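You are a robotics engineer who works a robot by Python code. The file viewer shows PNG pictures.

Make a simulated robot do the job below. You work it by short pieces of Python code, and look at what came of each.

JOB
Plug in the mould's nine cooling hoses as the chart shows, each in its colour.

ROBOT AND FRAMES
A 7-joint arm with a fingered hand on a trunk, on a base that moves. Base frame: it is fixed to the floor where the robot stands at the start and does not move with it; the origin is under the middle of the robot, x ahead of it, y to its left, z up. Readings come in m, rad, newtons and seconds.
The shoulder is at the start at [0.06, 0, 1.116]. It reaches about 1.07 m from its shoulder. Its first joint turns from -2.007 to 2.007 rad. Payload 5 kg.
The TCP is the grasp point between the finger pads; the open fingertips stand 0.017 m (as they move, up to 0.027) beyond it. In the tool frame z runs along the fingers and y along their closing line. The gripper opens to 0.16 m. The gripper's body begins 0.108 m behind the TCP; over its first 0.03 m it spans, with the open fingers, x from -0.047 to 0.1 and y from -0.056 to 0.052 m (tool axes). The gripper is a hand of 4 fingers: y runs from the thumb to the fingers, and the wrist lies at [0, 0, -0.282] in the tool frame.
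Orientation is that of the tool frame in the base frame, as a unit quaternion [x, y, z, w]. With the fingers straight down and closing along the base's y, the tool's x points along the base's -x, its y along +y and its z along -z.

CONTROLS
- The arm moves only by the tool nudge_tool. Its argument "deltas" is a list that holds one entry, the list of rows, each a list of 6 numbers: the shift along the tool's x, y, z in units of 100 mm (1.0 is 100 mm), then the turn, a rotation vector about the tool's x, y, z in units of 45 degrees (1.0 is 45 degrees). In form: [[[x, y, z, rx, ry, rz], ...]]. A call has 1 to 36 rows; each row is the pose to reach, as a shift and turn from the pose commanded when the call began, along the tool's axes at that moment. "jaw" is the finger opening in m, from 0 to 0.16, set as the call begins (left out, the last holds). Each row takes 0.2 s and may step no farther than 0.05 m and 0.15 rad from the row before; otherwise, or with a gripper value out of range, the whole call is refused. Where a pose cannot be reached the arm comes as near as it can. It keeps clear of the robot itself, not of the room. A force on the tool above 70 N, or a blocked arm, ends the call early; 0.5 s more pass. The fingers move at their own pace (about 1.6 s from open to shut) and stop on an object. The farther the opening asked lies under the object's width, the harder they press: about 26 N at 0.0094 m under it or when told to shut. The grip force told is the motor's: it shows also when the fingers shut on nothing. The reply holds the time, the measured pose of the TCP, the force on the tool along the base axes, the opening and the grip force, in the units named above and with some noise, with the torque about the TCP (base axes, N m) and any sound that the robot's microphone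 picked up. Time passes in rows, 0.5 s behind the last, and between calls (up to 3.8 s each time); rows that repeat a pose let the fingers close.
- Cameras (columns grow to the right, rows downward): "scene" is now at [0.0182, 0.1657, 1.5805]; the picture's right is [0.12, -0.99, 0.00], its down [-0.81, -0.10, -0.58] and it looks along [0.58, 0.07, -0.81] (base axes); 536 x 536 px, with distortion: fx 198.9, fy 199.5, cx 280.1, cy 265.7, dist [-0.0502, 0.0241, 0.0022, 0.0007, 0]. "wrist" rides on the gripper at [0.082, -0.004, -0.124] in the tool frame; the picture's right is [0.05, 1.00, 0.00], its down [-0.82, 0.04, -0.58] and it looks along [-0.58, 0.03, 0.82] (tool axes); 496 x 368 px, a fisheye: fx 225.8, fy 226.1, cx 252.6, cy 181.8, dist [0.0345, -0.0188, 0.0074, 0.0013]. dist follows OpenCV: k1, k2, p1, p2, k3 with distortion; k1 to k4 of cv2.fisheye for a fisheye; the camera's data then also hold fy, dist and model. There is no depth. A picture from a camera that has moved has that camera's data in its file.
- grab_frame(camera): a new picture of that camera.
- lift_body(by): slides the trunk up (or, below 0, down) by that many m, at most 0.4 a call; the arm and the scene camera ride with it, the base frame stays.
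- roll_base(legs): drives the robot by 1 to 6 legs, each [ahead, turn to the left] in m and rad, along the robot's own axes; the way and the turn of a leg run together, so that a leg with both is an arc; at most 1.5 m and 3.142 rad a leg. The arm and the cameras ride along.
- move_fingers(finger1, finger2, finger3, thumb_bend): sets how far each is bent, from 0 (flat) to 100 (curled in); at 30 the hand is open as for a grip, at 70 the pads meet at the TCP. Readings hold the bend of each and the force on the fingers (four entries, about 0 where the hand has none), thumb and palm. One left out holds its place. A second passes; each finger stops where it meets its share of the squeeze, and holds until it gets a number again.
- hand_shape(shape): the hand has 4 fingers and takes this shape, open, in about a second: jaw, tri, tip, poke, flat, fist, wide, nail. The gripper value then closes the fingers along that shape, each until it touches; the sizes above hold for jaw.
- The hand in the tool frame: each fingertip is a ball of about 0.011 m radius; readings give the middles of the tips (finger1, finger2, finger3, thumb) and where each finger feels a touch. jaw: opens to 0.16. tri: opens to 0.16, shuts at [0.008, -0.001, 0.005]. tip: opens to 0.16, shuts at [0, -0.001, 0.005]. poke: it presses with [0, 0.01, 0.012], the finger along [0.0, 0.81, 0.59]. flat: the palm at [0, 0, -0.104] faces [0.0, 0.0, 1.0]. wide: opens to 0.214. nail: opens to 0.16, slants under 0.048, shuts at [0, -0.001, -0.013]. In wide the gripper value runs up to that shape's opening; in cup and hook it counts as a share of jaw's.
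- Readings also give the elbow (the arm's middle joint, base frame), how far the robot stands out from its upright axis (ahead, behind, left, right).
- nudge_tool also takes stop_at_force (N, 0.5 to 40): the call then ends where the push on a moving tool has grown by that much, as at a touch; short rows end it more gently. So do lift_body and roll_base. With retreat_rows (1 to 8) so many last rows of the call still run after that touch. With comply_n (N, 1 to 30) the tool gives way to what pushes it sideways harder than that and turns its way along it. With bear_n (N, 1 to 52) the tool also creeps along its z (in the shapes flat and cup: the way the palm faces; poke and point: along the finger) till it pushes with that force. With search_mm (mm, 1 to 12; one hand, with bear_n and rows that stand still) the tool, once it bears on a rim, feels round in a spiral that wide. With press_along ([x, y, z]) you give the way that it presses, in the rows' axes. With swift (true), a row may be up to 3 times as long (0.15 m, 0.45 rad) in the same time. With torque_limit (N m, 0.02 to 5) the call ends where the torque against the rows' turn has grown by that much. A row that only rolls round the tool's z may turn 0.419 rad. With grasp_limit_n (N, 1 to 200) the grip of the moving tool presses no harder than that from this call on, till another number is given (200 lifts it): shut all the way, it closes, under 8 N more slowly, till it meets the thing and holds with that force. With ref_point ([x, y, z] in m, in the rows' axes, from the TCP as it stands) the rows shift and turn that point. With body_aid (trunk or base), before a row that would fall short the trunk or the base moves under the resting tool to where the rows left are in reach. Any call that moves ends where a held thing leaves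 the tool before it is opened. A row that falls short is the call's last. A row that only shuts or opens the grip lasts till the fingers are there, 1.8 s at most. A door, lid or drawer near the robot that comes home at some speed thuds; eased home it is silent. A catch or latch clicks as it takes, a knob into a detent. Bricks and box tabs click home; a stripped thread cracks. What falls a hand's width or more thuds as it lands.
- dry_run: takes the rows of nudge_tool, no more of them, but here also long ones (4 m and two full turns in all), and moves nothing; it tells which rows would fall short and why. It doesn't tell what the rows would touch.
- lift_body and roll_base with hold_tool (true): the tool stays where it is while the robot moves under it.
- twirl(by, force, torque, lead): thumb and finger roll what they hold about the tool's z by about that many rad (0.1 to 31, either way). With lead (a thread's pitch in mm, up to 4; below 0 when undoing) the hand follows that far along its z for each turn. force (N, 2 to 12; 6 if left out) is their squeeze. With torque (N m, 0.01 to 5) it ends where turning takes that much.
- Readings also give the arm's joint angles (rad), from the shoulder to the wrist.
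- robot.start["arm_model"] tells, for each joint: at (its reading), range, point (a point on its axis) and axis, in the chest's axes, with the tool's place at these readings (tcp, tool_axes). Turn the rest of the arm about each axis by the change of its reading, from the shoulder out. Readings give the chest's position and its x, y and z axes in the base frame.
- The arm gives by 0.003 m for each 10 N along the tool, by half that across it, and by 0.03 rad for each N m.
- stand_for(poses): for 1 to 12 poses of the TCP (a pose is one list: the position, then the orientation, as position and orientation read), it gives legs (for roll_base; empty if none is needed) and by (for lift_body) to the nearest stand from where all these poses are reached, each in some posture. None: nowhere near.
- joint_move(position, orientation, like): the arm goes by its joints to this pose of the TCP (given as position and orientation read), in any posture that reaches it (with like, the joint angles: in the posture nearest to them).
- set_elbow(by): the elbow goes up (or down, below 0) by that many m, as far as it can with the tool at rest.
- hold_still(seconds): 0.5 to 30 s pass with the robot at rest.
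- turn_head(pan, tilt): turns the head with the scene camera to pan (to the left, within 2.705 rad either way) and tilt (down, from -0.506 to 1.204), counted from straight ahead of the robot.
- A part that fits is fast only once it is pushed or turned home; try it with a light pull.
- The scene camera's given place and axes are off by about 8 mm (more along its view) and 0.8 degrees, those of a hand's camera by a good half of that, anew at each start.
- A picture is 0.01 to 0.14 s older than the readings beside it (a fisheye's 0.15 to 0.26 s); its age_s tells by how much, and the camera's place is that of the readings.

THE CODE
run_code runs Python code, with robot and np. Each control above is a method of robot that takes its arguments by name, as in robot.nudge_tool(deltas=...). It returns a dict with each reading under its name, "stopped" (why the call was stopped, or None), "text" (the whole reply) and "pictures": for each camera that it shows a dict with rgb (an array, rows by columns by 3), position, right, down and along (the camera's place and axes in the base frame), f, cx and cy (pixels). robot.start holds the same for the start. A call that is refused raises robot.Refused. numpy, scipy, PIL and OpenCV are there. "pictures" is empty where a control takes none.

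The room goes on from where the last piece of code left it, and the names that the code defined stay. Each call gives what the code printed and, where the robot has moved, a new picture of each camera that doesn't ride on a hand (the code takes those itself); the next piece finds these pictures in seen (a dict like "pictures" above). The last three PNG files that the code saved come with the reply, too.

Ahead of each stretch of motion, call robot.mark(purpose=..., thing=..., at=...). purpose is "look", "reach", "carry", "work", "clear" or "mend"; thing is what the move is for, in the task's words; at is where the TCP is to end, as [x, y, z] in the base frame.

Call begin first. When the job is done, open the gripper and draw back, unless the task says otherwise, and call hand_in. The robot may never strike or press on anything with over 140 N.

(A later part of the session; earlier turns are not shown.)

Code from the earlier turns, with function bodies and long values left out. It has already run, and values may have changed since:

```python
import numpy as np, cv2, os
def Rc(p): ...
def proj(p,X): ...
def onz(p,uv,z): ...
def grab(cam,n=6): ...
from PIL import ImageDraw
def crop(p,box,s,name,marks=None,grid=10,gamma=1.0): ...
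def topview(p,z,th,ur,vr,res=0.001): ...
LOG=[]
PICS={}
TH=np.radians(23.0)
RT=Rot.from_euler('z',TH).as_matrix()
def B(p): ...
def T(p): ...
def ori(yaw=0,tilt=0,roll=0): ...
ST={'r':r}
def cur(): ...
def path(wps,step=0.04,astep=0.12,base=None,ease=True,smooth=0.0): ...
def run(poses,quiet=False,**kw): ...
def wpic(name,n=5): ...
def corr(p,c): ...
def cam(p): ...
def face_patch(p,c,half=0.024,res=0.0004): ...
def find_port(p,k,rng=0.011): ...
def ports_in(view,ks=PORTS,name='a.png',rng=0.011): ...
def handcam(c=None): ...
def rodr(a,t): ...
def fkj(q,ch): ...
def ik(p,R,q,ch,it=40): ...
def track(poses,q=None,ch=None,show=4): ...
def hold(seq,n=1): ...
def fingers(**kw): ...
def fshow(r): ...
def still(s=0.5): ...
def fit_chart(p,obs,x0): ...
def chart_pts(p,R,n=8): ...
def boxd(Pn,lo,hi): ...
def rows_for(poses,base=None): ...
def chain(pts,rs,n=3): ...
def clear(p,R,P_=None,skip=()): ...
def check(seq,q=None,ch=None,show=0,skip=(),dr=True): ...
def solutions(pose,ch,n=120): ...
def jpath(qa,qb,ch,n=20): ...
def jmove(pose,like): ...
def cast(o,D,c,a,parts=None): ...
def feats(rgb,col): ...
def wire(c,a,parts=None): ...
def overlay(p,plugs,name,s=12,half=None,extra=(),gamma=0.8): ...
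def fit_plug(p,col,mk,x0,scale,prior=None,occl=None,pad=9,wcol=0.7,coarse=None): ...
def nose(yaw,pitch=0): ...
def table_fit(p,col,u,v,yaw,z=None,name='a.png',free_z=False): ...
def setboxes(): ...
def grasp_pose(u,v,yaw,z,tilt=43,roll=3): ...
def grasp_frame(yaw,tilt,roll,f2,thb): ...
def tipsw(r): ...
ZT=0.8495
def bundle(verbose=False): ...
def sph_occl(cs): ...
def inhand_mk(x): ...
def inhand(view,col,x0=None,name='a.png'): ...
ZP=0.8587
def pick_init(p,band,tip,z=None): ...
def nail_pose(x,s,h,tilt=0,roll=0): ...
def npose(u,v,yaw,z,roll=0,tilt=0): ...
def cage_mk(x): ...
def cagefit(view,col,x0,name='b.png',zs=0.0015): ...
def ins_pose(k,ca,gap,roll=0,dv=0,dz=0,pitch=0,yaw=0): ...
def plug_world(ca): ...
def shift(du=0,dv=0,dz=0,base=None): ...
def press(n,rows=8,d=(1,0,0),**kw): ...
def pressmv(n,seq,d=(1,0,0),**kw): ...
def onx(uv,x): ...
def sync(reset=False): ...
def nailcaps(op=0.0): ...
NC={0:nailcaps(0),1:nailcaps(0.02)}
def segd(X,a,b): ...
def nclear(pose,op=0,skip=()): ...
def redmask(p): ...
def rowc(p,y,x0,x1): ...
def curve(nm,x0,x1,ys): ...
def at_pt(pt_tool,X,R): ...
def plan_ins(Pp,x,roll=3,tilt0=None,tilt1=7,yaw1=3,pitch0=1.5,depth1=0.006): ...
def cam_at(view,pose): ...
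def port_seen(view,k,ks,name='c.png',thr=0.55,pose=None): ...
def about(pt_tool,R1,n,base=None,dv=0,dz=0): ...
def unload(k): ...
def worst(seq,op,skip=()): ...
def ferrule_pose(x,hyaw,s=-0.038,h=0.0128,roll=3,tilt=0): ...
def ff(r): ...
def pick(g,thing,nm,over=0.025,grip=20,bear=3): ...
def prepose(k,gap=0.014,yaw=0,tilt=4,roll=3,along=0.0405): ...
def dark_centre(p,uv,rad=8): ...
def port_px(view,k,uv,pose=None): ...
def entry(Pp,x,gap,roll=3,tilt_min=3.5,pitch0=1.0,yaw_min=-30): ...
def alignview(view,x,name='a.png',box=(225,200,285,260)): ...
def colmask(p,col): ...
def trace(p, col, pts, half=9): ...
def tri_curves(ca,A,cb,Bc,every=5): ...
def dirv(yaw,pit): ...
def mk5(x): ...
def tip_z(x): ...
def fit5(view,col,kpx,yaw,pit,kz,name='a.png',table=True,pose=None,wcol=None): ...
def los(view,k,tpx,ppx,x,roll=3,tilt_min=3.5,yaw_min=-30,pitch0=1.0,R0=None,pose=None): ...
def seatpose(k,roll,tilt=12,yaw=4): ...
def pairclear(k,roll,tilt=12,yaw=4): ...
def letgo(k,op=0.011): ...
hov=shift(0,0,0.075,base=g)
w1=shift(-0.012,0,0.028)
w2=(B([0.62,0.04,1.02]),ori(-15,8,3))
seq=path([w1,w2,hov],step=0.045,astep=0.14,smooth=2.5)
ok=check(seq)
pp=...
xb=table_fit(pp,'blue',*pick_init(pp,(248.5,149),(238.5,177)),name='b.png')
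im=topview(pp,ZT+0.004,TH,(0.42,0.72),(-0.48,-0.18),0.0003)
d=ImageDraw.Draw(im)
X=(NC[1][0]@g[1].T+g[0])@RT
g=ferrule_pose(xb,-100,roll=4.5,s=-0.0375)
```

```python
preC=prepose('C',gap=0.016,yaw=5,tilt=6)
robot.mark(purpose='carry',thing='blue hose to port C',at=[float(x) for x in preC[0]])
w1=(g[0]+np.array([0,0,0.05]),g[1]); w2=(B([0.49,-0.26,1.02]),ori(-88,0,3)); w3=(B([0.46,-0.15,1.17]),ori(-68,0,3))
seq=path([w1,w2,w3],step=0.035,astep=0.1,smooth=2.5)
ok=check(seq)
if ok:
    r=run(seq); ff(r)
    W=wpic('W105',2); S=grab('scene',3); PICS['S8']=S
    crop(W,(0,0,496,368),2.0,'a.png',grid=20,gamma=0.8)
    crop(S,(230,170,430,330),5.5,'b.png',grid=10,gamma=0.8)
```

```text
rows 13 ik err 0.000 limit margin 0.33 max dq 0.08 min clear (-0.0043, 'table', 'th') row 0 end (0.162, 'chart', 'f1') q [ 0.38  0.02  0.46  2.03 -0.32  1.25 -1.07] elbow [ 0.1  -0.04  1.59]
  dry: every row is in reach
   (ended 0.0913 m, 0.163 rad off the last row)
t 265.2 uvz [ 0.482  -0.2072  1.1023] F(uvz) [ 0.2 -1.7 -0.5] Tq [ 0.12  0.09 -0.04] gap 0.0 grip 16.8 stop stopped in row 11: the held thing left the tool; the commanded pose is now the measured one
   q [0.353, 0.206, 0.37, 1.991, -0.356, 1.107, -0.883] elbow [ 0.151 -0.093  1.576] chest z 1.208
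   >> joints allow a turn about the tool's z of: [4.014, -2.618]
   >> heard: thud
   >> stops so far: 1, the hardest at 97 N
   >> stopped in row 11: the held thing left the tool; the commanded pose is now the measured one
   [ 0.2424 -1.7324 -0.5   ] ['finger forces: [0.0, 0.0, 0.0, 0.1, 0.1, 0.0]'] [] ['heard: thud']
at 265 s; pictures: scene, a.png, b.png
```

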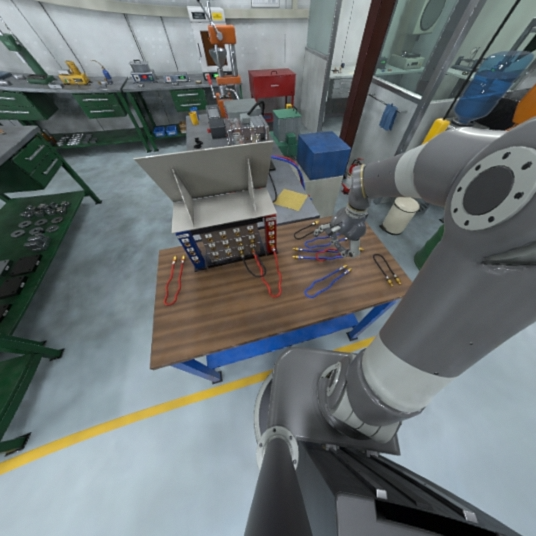

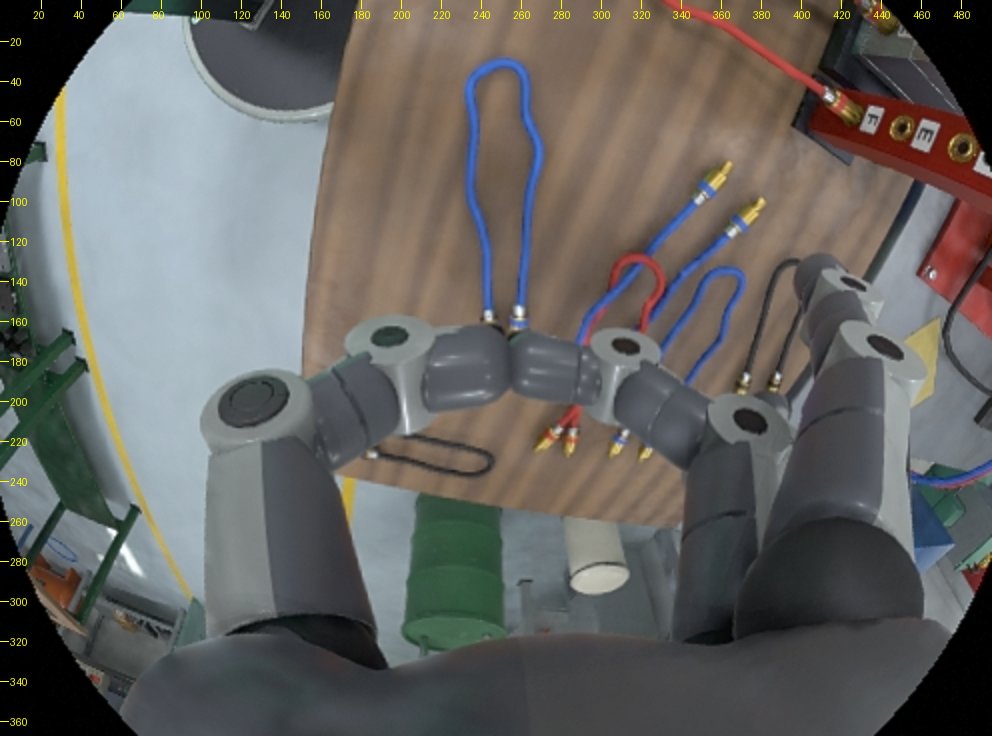

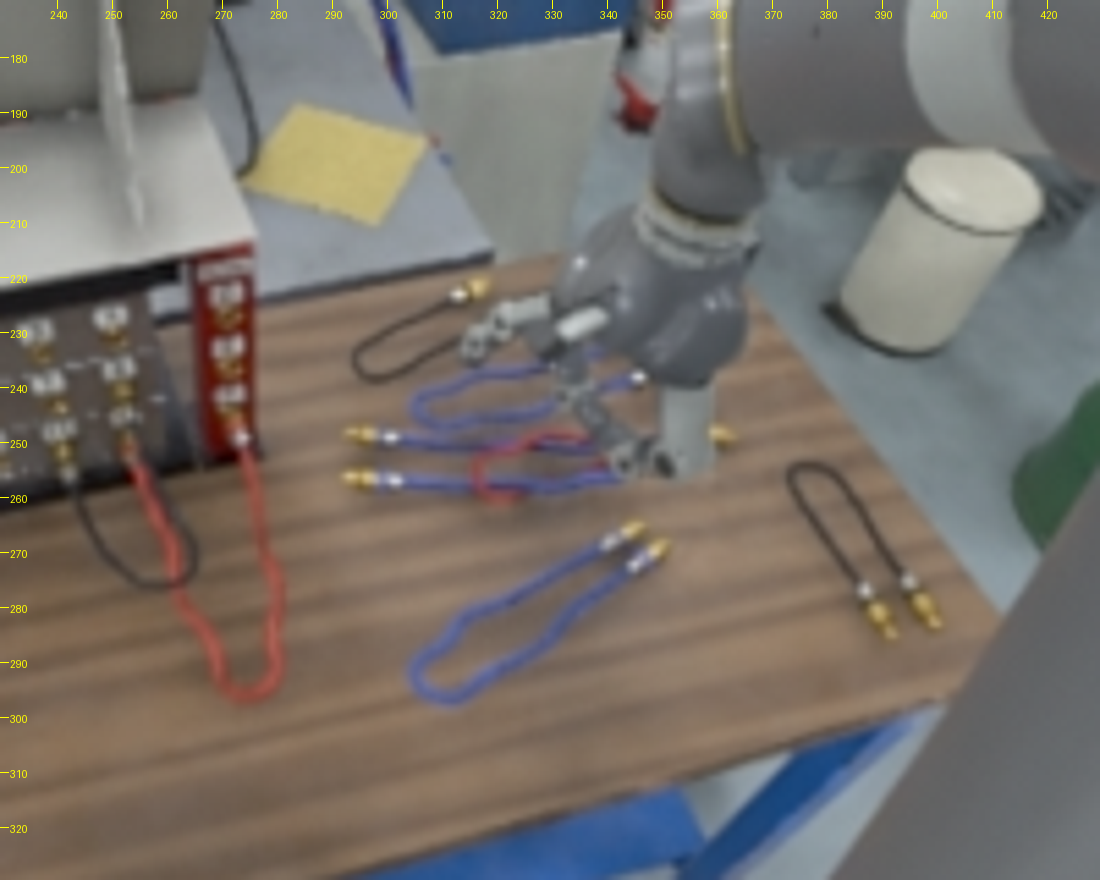

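```python
pp=cam(PICS['W105'])
for px in [(244,159),(259,156),(243,140),(260,138),(250,32)]: print(px,T(onz(pp,px,ZP)).round(4))
sc=cam(PICS['S8'])
for px in [(345,272.3),(340.3,268.3),(350.5,268.3),(346,265)]: print(px,T(onz(sc,px,ZP)).round(4))
topview(sc,ZT+0.006,TH,(0.32,0.72),(-0.5,0.05),0.0005).save('a.png')
crop(PICS['W105'],(225,130,285,185),16,'b.png',grid=5,gamma=0.7)
```

```text
(244, 159) [ 0.5037 -0.3299  0.8587]
(259, 156) [ 0.5291 -0.3169  0.8587]
(243, 140) [ 0.4925 -0.2928  0.8587]
(260, 138) [ 0.5208 -0.2816  0.8587]
(250, 32) [ 0.4571 -0.1124  0.8587]
(345, 272.3) [ 0.5054 -0.3226  0.8587]
(340.3, 268.3) [ 0.5335 -0.3109  0.8587]
(350.5, 268.3) [ 0.5192 -0.3605  0.8587]
(346, 265) [ 0.5438 -0.3481  0.8587]
at 265 s; pictures: a.png, b.png
```

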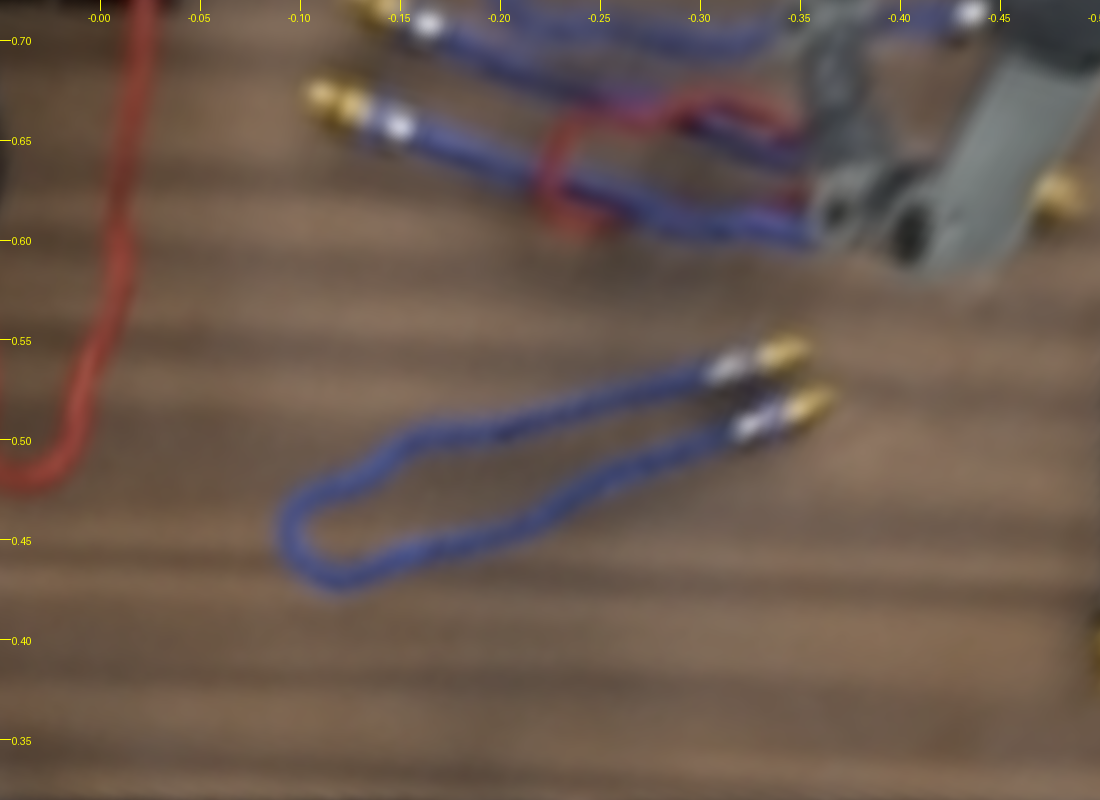

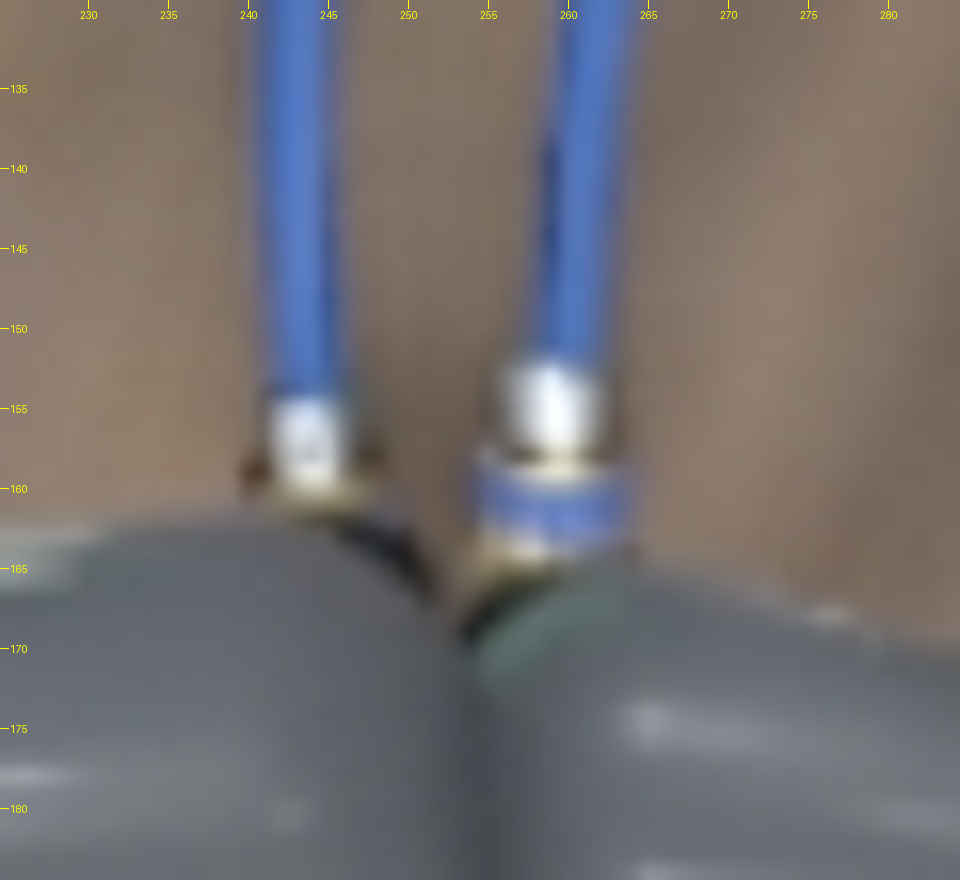

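```python
xb=np.array([0.5065,-0.3365,-71.])
g=ferrule_pose(xb,-55,roll=4.5); hov=shift(0,0,0.06,base=g)
seq=path([hov],step=0.04,astep=0.1)
ok=check(seq)
robot.mark(purpose='mend',thing='fallen blue hose (for C–1)',at=[float(x) for x in g[0]])
if ok:
    r=run(hold(seq,1),jaw=0.02); ff(r); print(sync(True))
    W=wpic('W106',4); pp=cam(W)
    crop(W,(130,40,400,240),4.4,'a.png',grid=10,gamma=0.8,marks=[proj(pp,B([xb[0],xb[1],ZP]))])
```

```text
rows 7 ik err 0.000 limit margin 0.55 max dq 0.09 min clear (0.042, 'table', 'th') row 6 end (0.042, 'table', 'th') q [ 0.49  0.68  0.33  1.88 -0.42  0.69 -1.22] elbow [ 0.24 -0.23  1.48]
  dry: every row is in reach
t 267.3 uvz [ 0.5    -0.3152  0.9095] F(uvz) [ 0.1 -0.6 -0.5] Tq [ 0.01 -0.01  0.04] gap 0.0182 grip 0.1 stop None
   q [0.489, 0.682, 0.332, 1.881, -0.407, 0.682, -1.223] elbow [ 0.238 -0.228  1.483] chest z 1.2083
   >> joints allow a turn about the tool's z of: [5.934, -2.269]
   >> stops so far: 1, the hardest at 97 N
   [ 0.0808 -0.5775 -0.5   ] ['finger forces: [0.1, 0.1, 0.0, 0.1, 0.0, 0.0]'] [] []
[-0.0028  0.0034  0.0001]
at 267 s; pictures: scene, a.png
```

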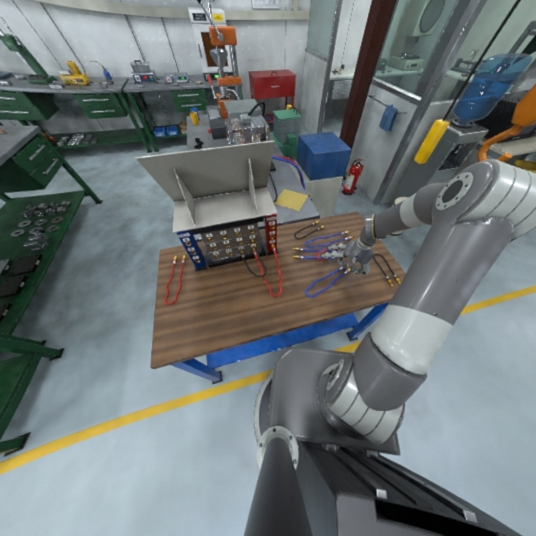

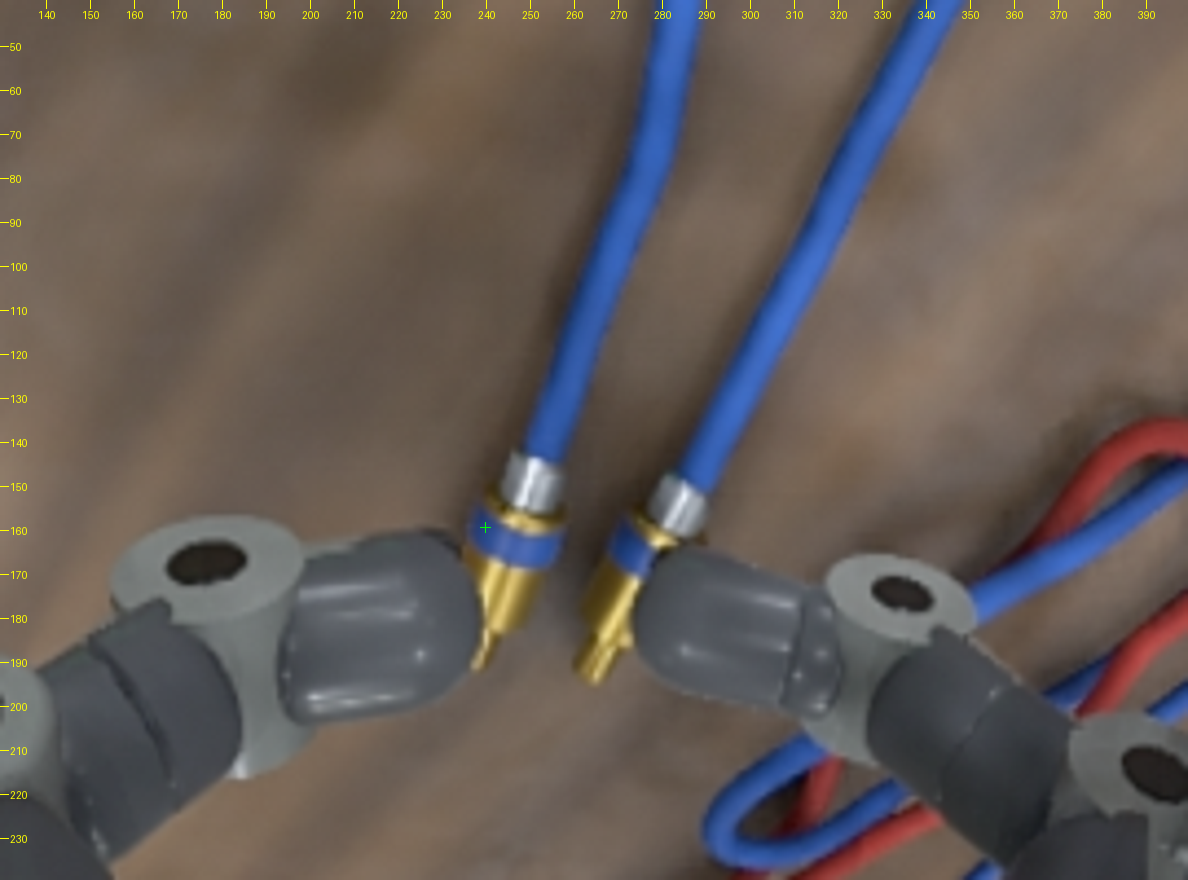

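```python
xb=table_fit(pp,'blue',*pick_init(pp,(246.5,161),(237,190)),name='a.png')
g=ferrule_pose(xb,-57,roll=4.5,s=-0.037); gb=ferrule_pose(xb,-55,roll=4.5,s=-0.045)
robot.mark(purpose='reach',thing='first blue hose (for C–1)',at=[float(x) for x in g[0]])
r=run(path([shift(0,0,0.02,base=gb),shift(0,0,0.004,base=gb)],step=0.022)+[shift(0,0,0.001,base=gb),shift(0,0,0.0005,base=g)]); ff(r)
W=wpic('W107',3); crop(W,(200,140,320,250),8,'b.png',grid=10,gamma=0.6)
```

```text
plug [  0.5124  -0.3324 -68.1349] cost 242.3
t 269.0 uvz [ 0.5093 -0.3148  0.8514] F(uvz) [-0.5  2.2  5.1] Tq [ 0.02 -0.13  0.05] gap 0.02 grip 0.1 stop None
   q [0.435, 0.805, 0.281, 1.84, -0.414, 0.583, -1.141] elbow [ 0.27  -0.241  1.446] chest z 1.2083
   >> joints allow a turn about the tool's z of: [5.585, -2.269]
   >> stops so far: 1, the hardest at 97 N
   [-0.4933  2.1649  5.1   ] ['finger forces: [0.0, 0.0, 0.1, 0.0, 0.0, 0.0]'] [] []
at 269 s; pictures: scene, a.png, b.png
```

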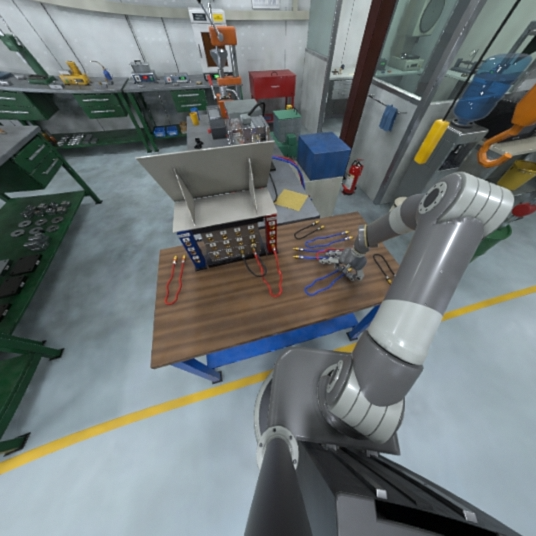

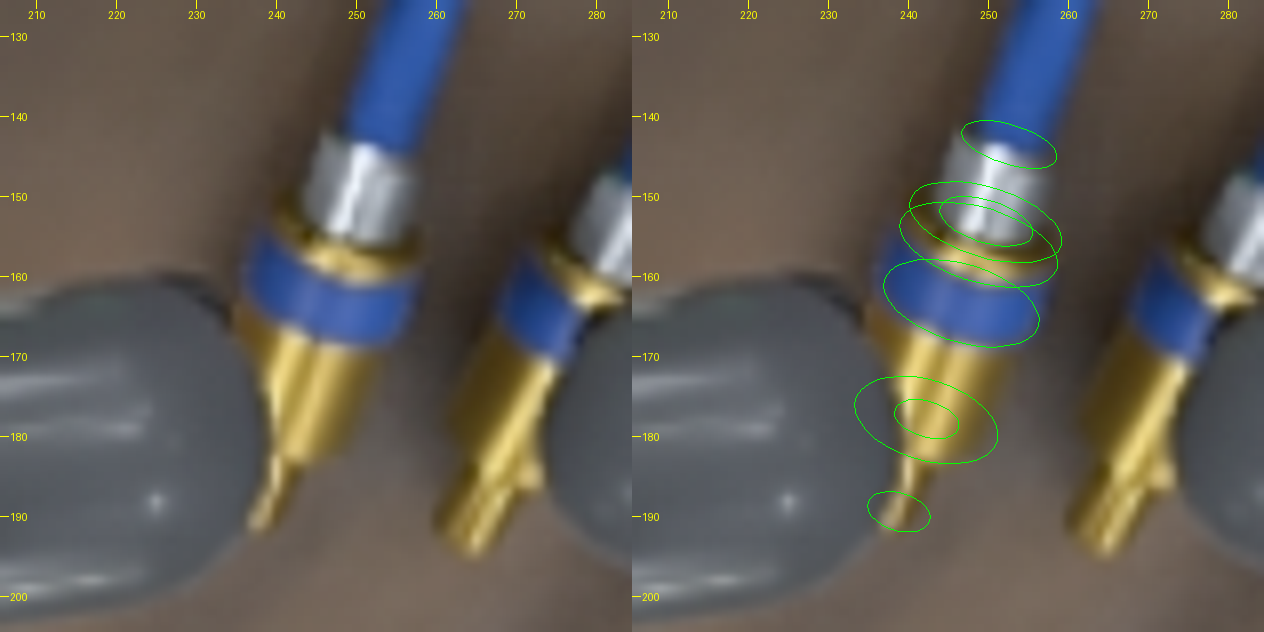

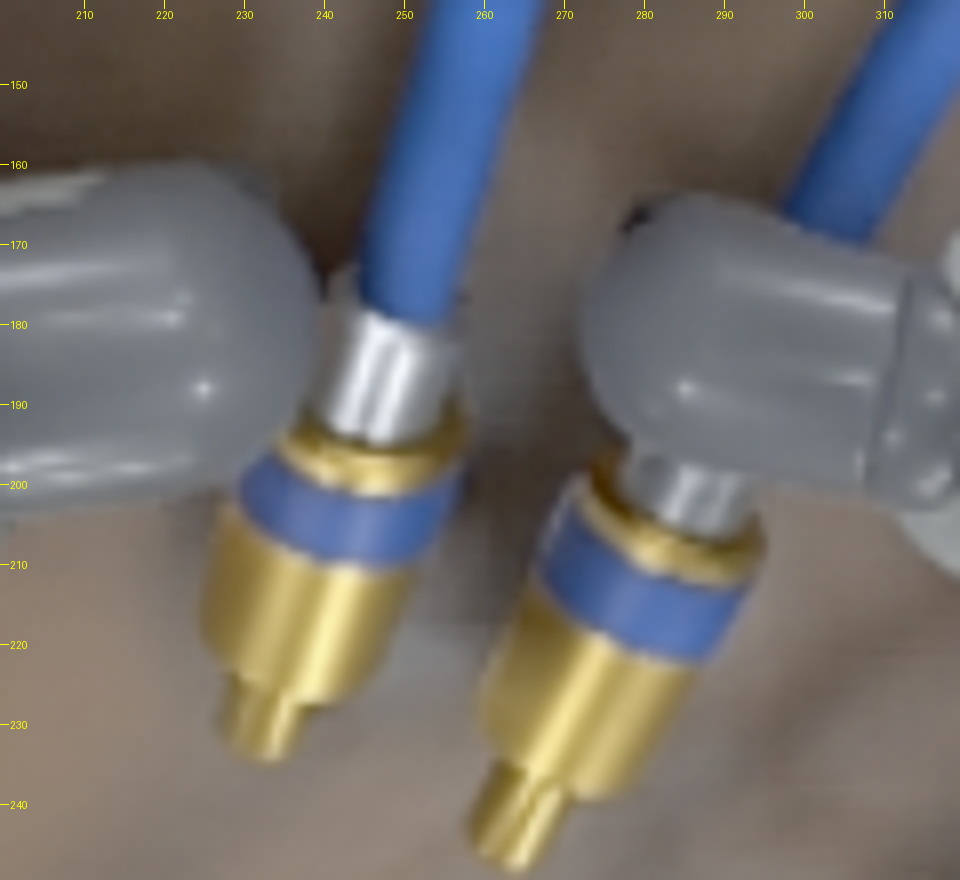

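```python
r=run(hold([ST['cmd']],1),jaw=0.0,bear_n=3,grasp_limit_n=20); ff(r)
ST['cmd']=shift(0,0,-0.0003*r['force'][2]); ST['n']=0
W=wpic('W108',3); print(r['fingertips'])
x=cagefit('W108','blue',[-0.001,-0.0085,0.040,2,-8])
```

```text
(ended 0.0039 m, 0.003 rad off the last row)
t 270.9 uvz [ 0.5083 -0.3158  0.8538] F(uvz) [0.7 0.6 3.5] Tq [ 0.05 -0.06 -0.02] gap 0.0038 grip 8.2 stop None
   q [0.435, 0.801, 0.279, 1.841, -0.414, 0.585, -1.138] elbow [ 0.265 -0.244  1.454] chest z 1.2083
   >> touch: [-, [-0.0047, 0.0047, -0.0081], -, [-0.0038, -0.0051, -0.0063]]
   >> joints allow a turn about the tool's z of: [5.585, -2.269]
   >> stops so far: 1, the hardest at 97 N
   [ 1.0516 -0.3378  2.7   ] ['finger forces: [0.0, 0.5, 0.0, 0.0, 4.2, 0.1]'] ['touch: [-, [-0.0047, 0.0047, -0.0081], -, [-0.0038, -0.0051, -0.0063]]'] []
[[0.0295, 0.1175, -0.008], [0.0003, 0.012, -0.0121], [-0.0306, 0.1177, -0.0108], [0.0, -0.0136, -0.0143]]
cage: y 0.0012 z -0.0075 along 0.0387 pitch 1.1 yaw -9.7 cost 371
at 272 s; pictures: scene, b.png
```

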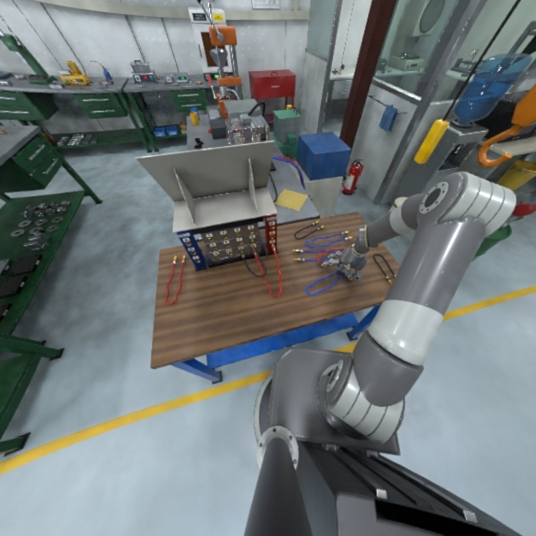

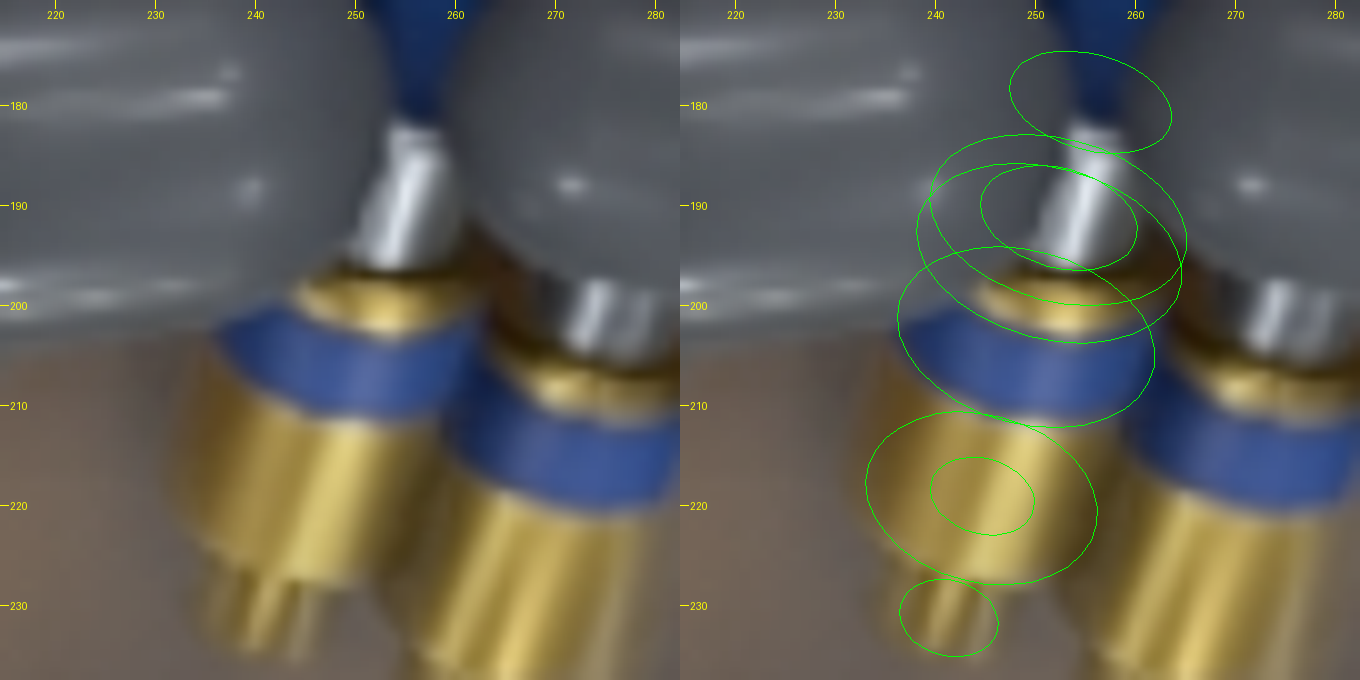

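```python
robot.mark(purpose='carry',thing='blue hose to port C',at=[float(x) for x in preC[0]])
wp=[shift(0,0,0.02),(B([0.505,-0.315,0.90]),ori(-45,7,3)),(B([0.505,-0.28,0.91]),ori(5,10,3)),(B([0.47,-0.17,0.91]),ori(55,10,3)),(B([0.44,-0.06,0.91]),ori(68,10,3))]
seq=path(wp,step=0.03,astep=0.12,smooth=3)
ok=check(seq)
if ok:
    r=run(seq); ff(r)
    W=wpic('W109',2); S=grab('scene',3); PICS['S9']=S
    crop(W,(0,0,496,368),2.0,'a.png',grid=20,gamma=0.8)
    topview(cam(S),ZT+0.004,TH,(0.20,0.95),(-0.66,0.60),0.001).save('b.png')
```

```text
rows 23 ik err 0.000 limit margin 0.27 max dq 0.11 min clear (-0.0067, 'table', 'th') row 0 end (0.0433, 'table', 'th') q [ 0.63  0.68  0.9   2.3  -0.88  0.6  -2.49] elbow [ 0.22 -0.23  1.49]
  dry: every row is in reach
t 277.9 uvz [ 0.4411 -0.0605  0.9085] F(uvz) [ 0.5 -0.3 -0.6] Tq [0.02 0.02 0.01] gap 0.0 grip 11.9 stop None
   q [0.618, 0.682, 0.894, 2.295, -0.88, 0.609, -2.491] elbow [ 0.223 -0.233  1.491] chest z 1.2083
   >> touch: [-, [-0.0047, 0.0045, -0.0036], -, [-0.0052, -0.0052, -0.0061]]
   >> joints allow a turn about the tool's z of: [6.283, -0.698]
   >> stops so far: 1, the hardest at 97 N
   [ 0.5132 -0.3265 -0.6   ] ['finger forces: [0.1, 9.3, 0.1, 0.1, 8.2, 0.1]'] ['touch: [-, [-0.0047, 0.0045, -0.0036], -, [-0.0052, -0.0052, -0.0061]]'] []
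at 278 s; pictures: scene, a.png, b.png
```

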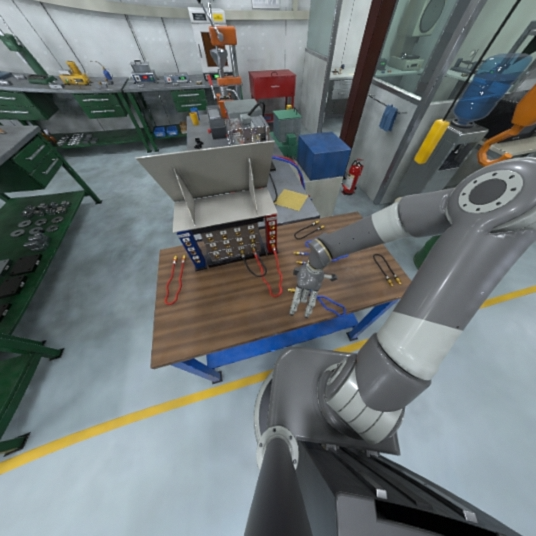

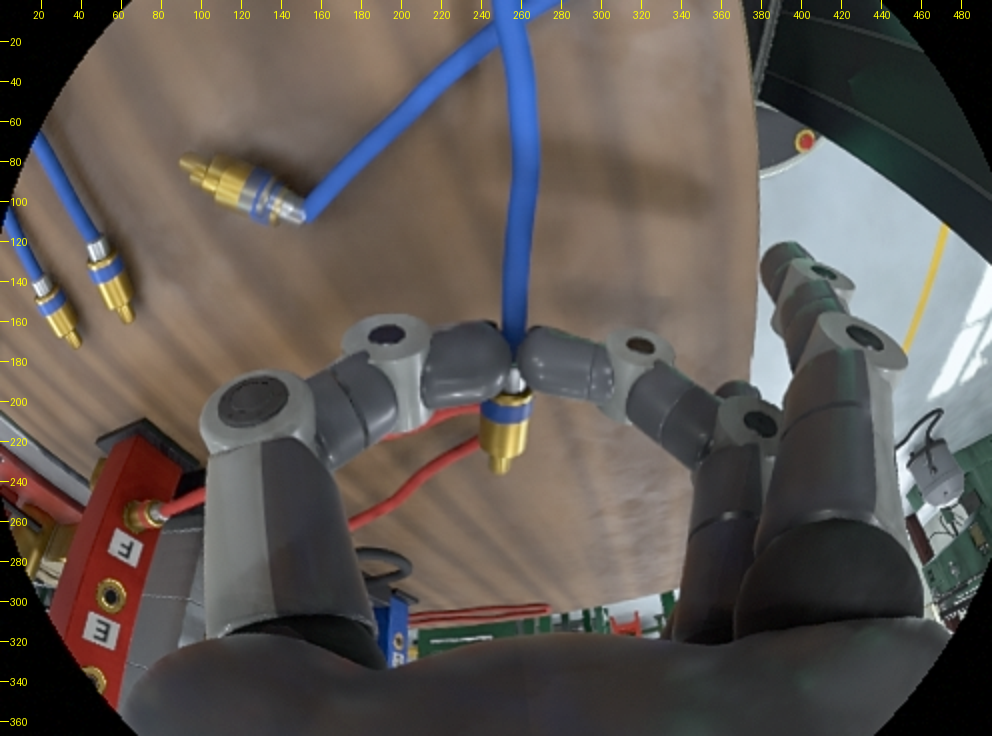

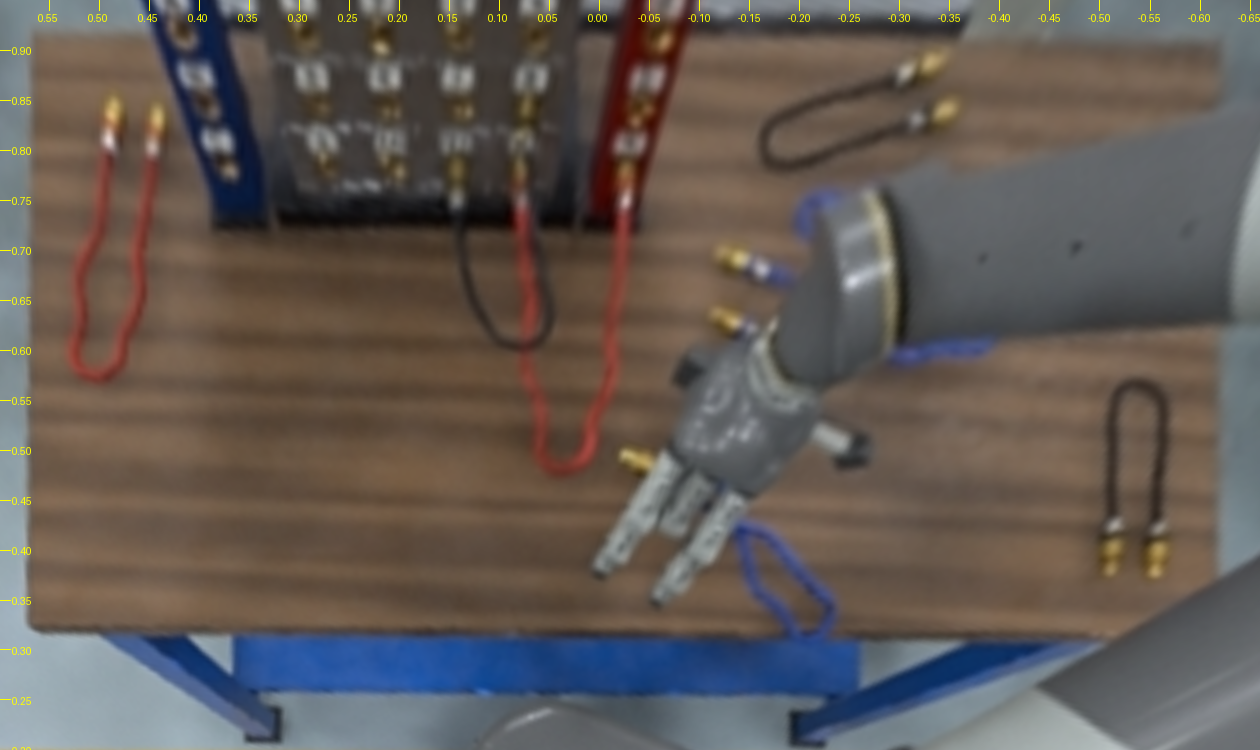

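```python
W=wpic('W110',5); print(ST['r']['fingertips'])
x=cagefit('W110','blue',[-0.001,-0.006,0.041,2,-3],zs=0.004)
import re
for t in LOG:
    m=[l for l in t.split('\n') if l.startswith('touch')]
    if m and m[0].count('[')>=3:
        g_=lambda k:[l for l in t.split('\n') if l.startswith(k)][0].split(':',1)[1]
        print(g_('time'),g_('finger_gap'),g_('grasp_force'),g_('finger forces'),m[0][6:])
```

```text
[[0.0297, 0.0949, 0.0054], [0.0002, 0.0112, -0.0112], [-0.03, 0.0941, 0.0055], [0.0004, -0.0134, -0.0129]]
cage: y 0.0008 z -0.0051 along 0.0401 pitch -0.6 yaw -2.3 cost 61
 26.9  0.1212  14.6  [0.0, 14.0, 0.0, 0.0, 15.2, 0.0]  [-, [0.0005, 0.007, 0.0013], -, [-0.0002, 0.0038, 0.0]]
 28.8  0.119  15.4  [0.1, 15.8, 0.0, 0.1, 14.9, 0.0]  [-, [0.0003, 0.0101, 0.0023], -, [-0.0006, 0.0072, -0.0008]]
 36.9  0.1186  16.5  [0.0, 17.1, 0.1, 0.0, 15.9, 0.0]  [-, [0.0002, 0.0112, 0.0024], -, [-0.0001, 0.0074, -0.0024]]
 38.7  0.1185  16.4  [0.1, 16.9, 0.0, 0.0, 16.1, 0.0]  [-, [0.0004, 0.0112, 0.002], -, [0.0003, 0.0059, -0.002]]
 57.1  0.1353  8.8  [0.1, 6.6, 0.0, 0.0, 10.3, 0.0]  [-, [0.0024, 0.0047, 0.0064], -, [0.004, -0.0142, 0.0111]]
 70.8  0.1267  3.8  [0.0, 2.6, 0.0, 0.1, 5.3, 0.0]  [-, [0.0017, 0.017, 0.0089], -, [0.0049, -0.0048, 0.0118]]
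 71.9  0.1204  9.8  [0.0, 10.0, 0.0, 0.0, 9.3, 0.0]  [-, [0.0016, 0.0184, 0.0079], -, [0.0015, 0.0017, 0.0105]]
 79.0  0.1348  9.2  [0.0, 6.9, 0.0, 0.0, 11.9, 0.0]  [-, [0.0005, 0.0082, 0.0094], -, [0.0043, -0.0145, 0.0144]]
 80.2  0.1368  5.1  [0.0, 5.3, 0.1, 0.1, 5.4, 0.0]  [-, [0.001, 0.006, 0.0099], -, [0.0026, -0.0102, 0.0086]]
 94.5  0.0007  9.9  [2.6, 0.1, 3.1, 0.0, 0.2, 0.0]  [[0.0308, 0.1085, 0.0076], -, [-0.0306, 0.1074, 0.0069], -]
 107.9  0.0002  10.1  [0.0, 0.4, 0.1, 0.0, 0.5, 0.0]  [-, [-0.0084, 0.0031, -0.0092], -, [-0.0071, -0.0071, -0.011]]
 109.8  0.0002  24.6  [0.1, 1.1, 0.0, 0.1, 3.0, 0.1]  [-, [-0.0082, 0.0033, -0.0095], -, [-0.0079, -0.0068, -0.012]]
 111.5  0.0002  24.9  [0.0, 4.4, 0.0, 0.0, 7.6, 0.0]  [-, [-0.0066, 0.0027, -0.0102], -, [-0.0074, -0.0069, -0.0118]]
 113.3  0.0002  24.8  [0.0, 8.8, 0.0, 0.0, 11.7, 0.1]  [-, [-0.006, 0.0032, -0.011], -, [-0.0074, -0.0059, -0.0126]]
 115.5  0.0002  24.5  [0.1, 4.4, 0.0, 0.0, 7.3, 0.1]  [-, [-0.0074, 0.0027, -0.0102], -, [-0.0078, -0.0071, -0.0127]]
 116.3  0.0002  25.6  [0.0, 0.6, 0.1, 0.0, 1.6, 0.0]  [-, [-0.0071, 0.0031, -0.0098], -, [-0.0088, -0.0078, -0.0119]]
 140.8  0.0  9.7  [3.7, 0.0, 1.0, 0.1, 0.1, 0.0]  [[0.0308, 0.0949, 0.0129], -, [-0.0308, 0.0947, 0.0144], -]
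 144.6  0.0036  19.6  [3.2, 7.7, 2.7, 0.0, 6.2, 0.0]  [[0.0301, 0.1081, 0.0071], [-0.0042, 0.0065, -0.0108], [-0.0308, 0.1073, 0.0064], [-0.0047, -0.0034, -0.0101]]
 146.5  0.0032  8.6  [0.0, 4.9, 0.0, 0.1, 3.4, 0.0]  [-, [-0.004, 0.0066, -0.01], -, [-0.0051, -0.0039, -0.0101]]
 148.5  0.0033  15.3  [0.1, 6.9, 0.0, 0.0, 5.2, 0.1]  [-, [-0.0043, 0.0066, -0.0103], -, [-0.005, -0.0038, -0.0096]]
 149.9  0.0025  14.0  [0.0, 6.1, 0.0, 0.0, 5.0, 0.1]  [-, [-0.0042, 0.0068, -0.0096], -, [-0.0054, -0.0037, -0.0106]]
 151.4  0.0025  18.7  [0.1, 6.4, 0.0, 0.0, 5.2, 0.0]  [-, [-0.0037, 0.0069, -0.0103], -, [-0.005, -0.0043, -0.0101]]
 153.2  0.0021  25.1  [0.1, 14.0, 0.1, 0.1, 18.0, 0.1]  [-, [-0.0043, 0.0073, -0.0108], -, [-0.0028, -0.0039, -0.0097]]
 154.3  0.0008  24.8  [0.1, 5.7, 0.0, 0.1, 8.4, 0.1]  [-, [-0.0054, 0.0072, -0.0104], -, [-0.0052, -0.0038, -0.01]]
 162.6  0.0004  19.5  [0.1, 3.9, 0.4, 0.1, 3.4, 0.0]  [-, [-0.0065, 0.0024, -0.0093], [-0.0299, 0.1005, 0.0117], [-0.0054, -0.0079, -0.0118]]
 165.7  0.0001  19.9  [0.0, 4.2, 0.0, 0.0, 3.5, 0.0]  [-, [-0.0058, 0.0023, -0.0074], -, [-0.0074, -0.0062, -0.0118]]
 166.9  0.0001  20.2  [0.0, 6.3, 0.1, 0.0, 6.1, 0.0]  [-, [-0.0054, 0.0029, -0.0078], -, [-0.0067, -0.0083, -0.0112]]
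 168.7  0.0001  20.2  [0.0, 5.7, 0.1, 0.0, 5.1, 0.0]  [-, [-0.0059, 0.0018, -0.0082], -, [-0.0058, -0.0068, -0.0109]]
 170.2  0.0001  24.9  [0.0, 10.7, 0.0, 0.0, 13.6, 0.0]  [-, [-0.0051, 0.0021, -0.0088], -, [-0.0063, -0.0061, -0.0106]]
 171.9  0.0001  25.1  [0.1, 8.8, 0.0, 0.0, 6.9, 0.0]  [-, [-0.0054, 0.0007, -0.0053], -, [-0.0065, -0.0076, -0.0109]]
 238.8  0.0045  9.1  [0.1, 5.7, 0.0, 0.0, 7.9, 0.0]  [-, [-0.0026, 0.0055, -0.0091], -, [-0.0009, -0.0057, -0.0098]]
 240.7  0.0045  8.5  [0.0, 6.0, 0.1, 0.0, 6.8, 0.1]  [-, [-0.0026, 0.0047, -0.0089], -, [-0.0019, -0.0065, -0.009]]
 243.5  0.0026  8.5  [0.0, 6.1, 0.0, 0.0, 8.2, 0.1]  [-, [-0.003, 0.0054, -0.0087], -, [-0.0018, -0.0062, -0.0077]]
 245.9  0.0017  20.1  [0.0, 11.6, 0.0, 0.1, 15.4, 0.0]  [-, [-0.0038, 0.0054, -0.0106], -, [-0.0033, -0.0054, -0.0084]]
 246.9  0.0016  20.4  [0.1, 10.5, 0.0, 0.0, 13.5, 0.0]  [-, [-0.0046, 0.0049, -0.0096], -, [-0.0031, -0.0066, -0.0079]]
 248.6  0.0016  19.8  [0.0, 13.5, 0.1, 0.0, 15.8, 0.0]  [-, [-0.0046, 0.0043, -0.0104], -, [-0.0043, -0.0058, -0.0086]]
 250.1  0.0017  22.4  [0.0, 24.1, 0.0, 0.0, 17.4, 0.1]  [-, [-0.0021, 0.0049, -0.0099], -, [-0.0024, -0.0046, -0.0108]]
 251.8  0.002  25.1  [0.0, 27.3, 0.0, 0.0, 23.0, 0.1]  [-, [-0.0003, 0.0045, -0.0099], -, [-0.0008, -0.0044, -0.01]]
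 252.9  0.0021  10.6  [0.0, 8.5, 0.1, 0.1, 6.9, 0.0]  [-, [-0.0027, 0.0046, -0.0089], -, [-0.0031, -0.0054, -0.0099]]
 261.7  0.0019  19.9  [0.1, 6.8, 0.1, 0.1, 9.8, 0.0]  [-, [-0.0041, 0.0043, -0.008], -, [-0.0035, -0.0066, -0.0086]]
 270.9  0.0038  8.2  [0.0, 0.5, 0.0, 0.0, 4.2, 0.1]  [-, [-0.0047, 0.0047, -0.0081], -, [-0.0038, -0.0051, -0.0063]]
 277.9  0.0  11.9  [0.1, 9.3, 0.1, 0.1, 8.2, 0.1]  [-, [-0.0047, 0.0045, -0.0036], -, [-0.0052, -0.0052, -0.0061]]
at 278 s; pictures: b.png
```

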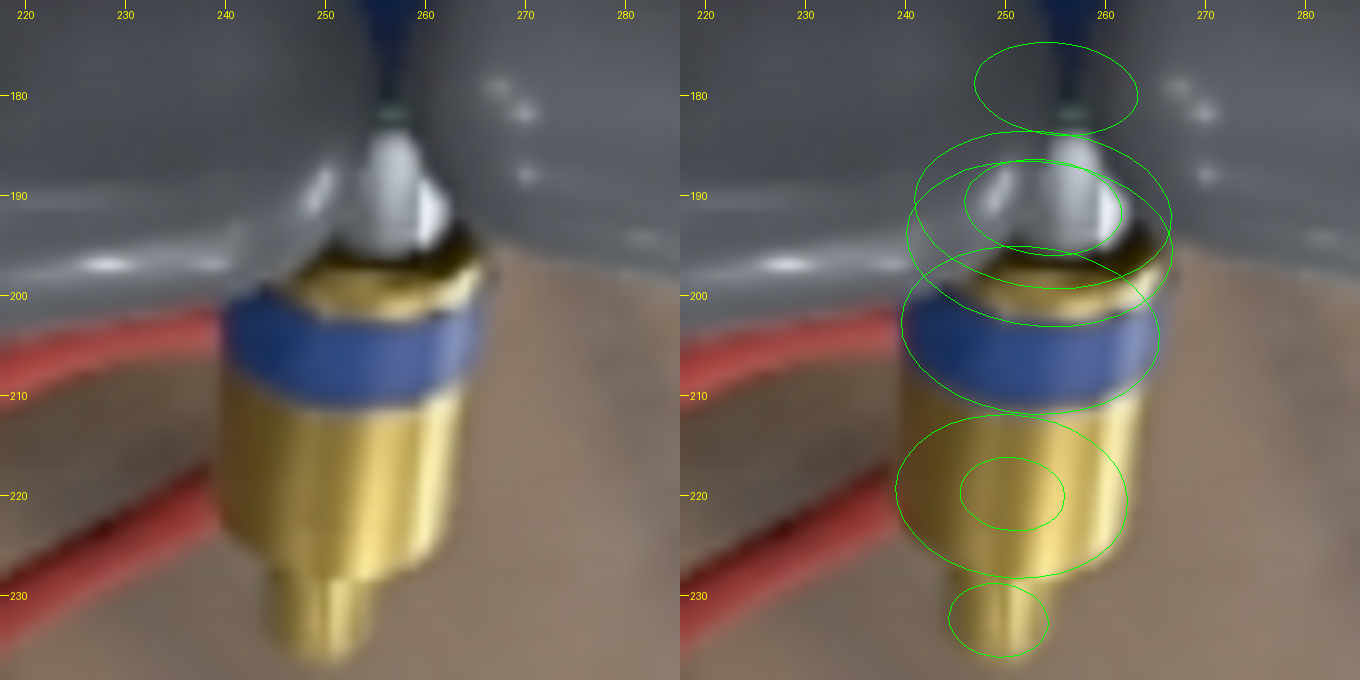

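```python
R1=ori(70,0,3); kt=np.array([-0.0035,0,-0.0051])
Kx=T(cur()[0]+cur()[1]@kt); Kx[0]-=0.012; Kx[1]+=0.02; Kx[2]=ZP+0.0005
d0=at_pt(kt,Kx,R1)
g=at_pt(np.array([-0.0005,0,-0.0095]),np.r_[Kx[:2],ZP],R1)
print(T(d0[0]),T(g[0]))
robot.mark(purpose='mend',thing='grip the blue plug deeper',at=[float(x) for x in g[0]])
r=run(path([d0],step=0.02)); ff(r)
r=run([d0,shift(0,0,0.002,base=g),g],jaw=0.013); ff(r)
W=wpic('W111',2); crop(W,(200,140,320,250),8,'b.png',grid=10,gamma=0.6)
```

```text
[ 0.429  -0.0414  0.8541] [ 0.4298 -0.0385  0.8492]
t 279.7 uvz [ 0.4298 -0.0412  0.8558] F(uvz) [ 4.3 -1.5  8.3] Tq [0.32 0.76 0.02] gap 0.0 grip 20.6 stop None
   q [0.258, 0.728, 0.654, 2.267, -1.061, 0.602, -2.217] elbow [ 0.292 -0.178  1.474] chest z 1.2084
   >> touch: [[0.0296, 0.0939, 0.0132], [-0.0056, 0.0039, -0.0028], [-0.0304, 0.0943, 0.0128], [-0.0054, -0.0058, -0.0041]]
   >> joints allow a turn about the tool's z of: [6.283, -0.873]
   >> stops so far: 1, the hardest at 97 N
   [ 4.2595 -1.4821  8.3   ] ['finger forces: [3.4, 15.6, 5.5, 0.1, 13.9, 0.1]'] ['touch: [[0.0296, 0.0939, 0.0132], [-0.0056, 0.0039, -0.0028], [-0.0304, 0.0943, 0.0128], [-0.0054, -0.0058, -0.0041]]'] []
t 282.3 uvz [ 0.4301 -0.0386  0.8492] F(uvz) [-1.  -0.4  1.6] Tq [-0.01 -0.04  0.01] gap 0.0133 grip 0.2 stop None
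   q [0.223, 0.73, 0.621, 2.279, -1.094, 0.557, -2.15] elbow [ 0.295 -0.17   1.475] chest z 1.2083
   >> touch: [-, -, -, [0.0003, -0.0192, -0.0014]]
   >> joints allow a turn about the tool's z of: [6.283, -0.873]
   >> stops so far: 1, the hardest at 97 N
   [-1.049  -0.4238  1.6   ] ['finger forces: [0.1, 0.0, 0.1, 0.1, 2.2, 0.0]'] ['touch: [-, -, -, [0.0003, -0.0192, -0.0014]]'] []
at 282 s; pictures: scene, b.png
```

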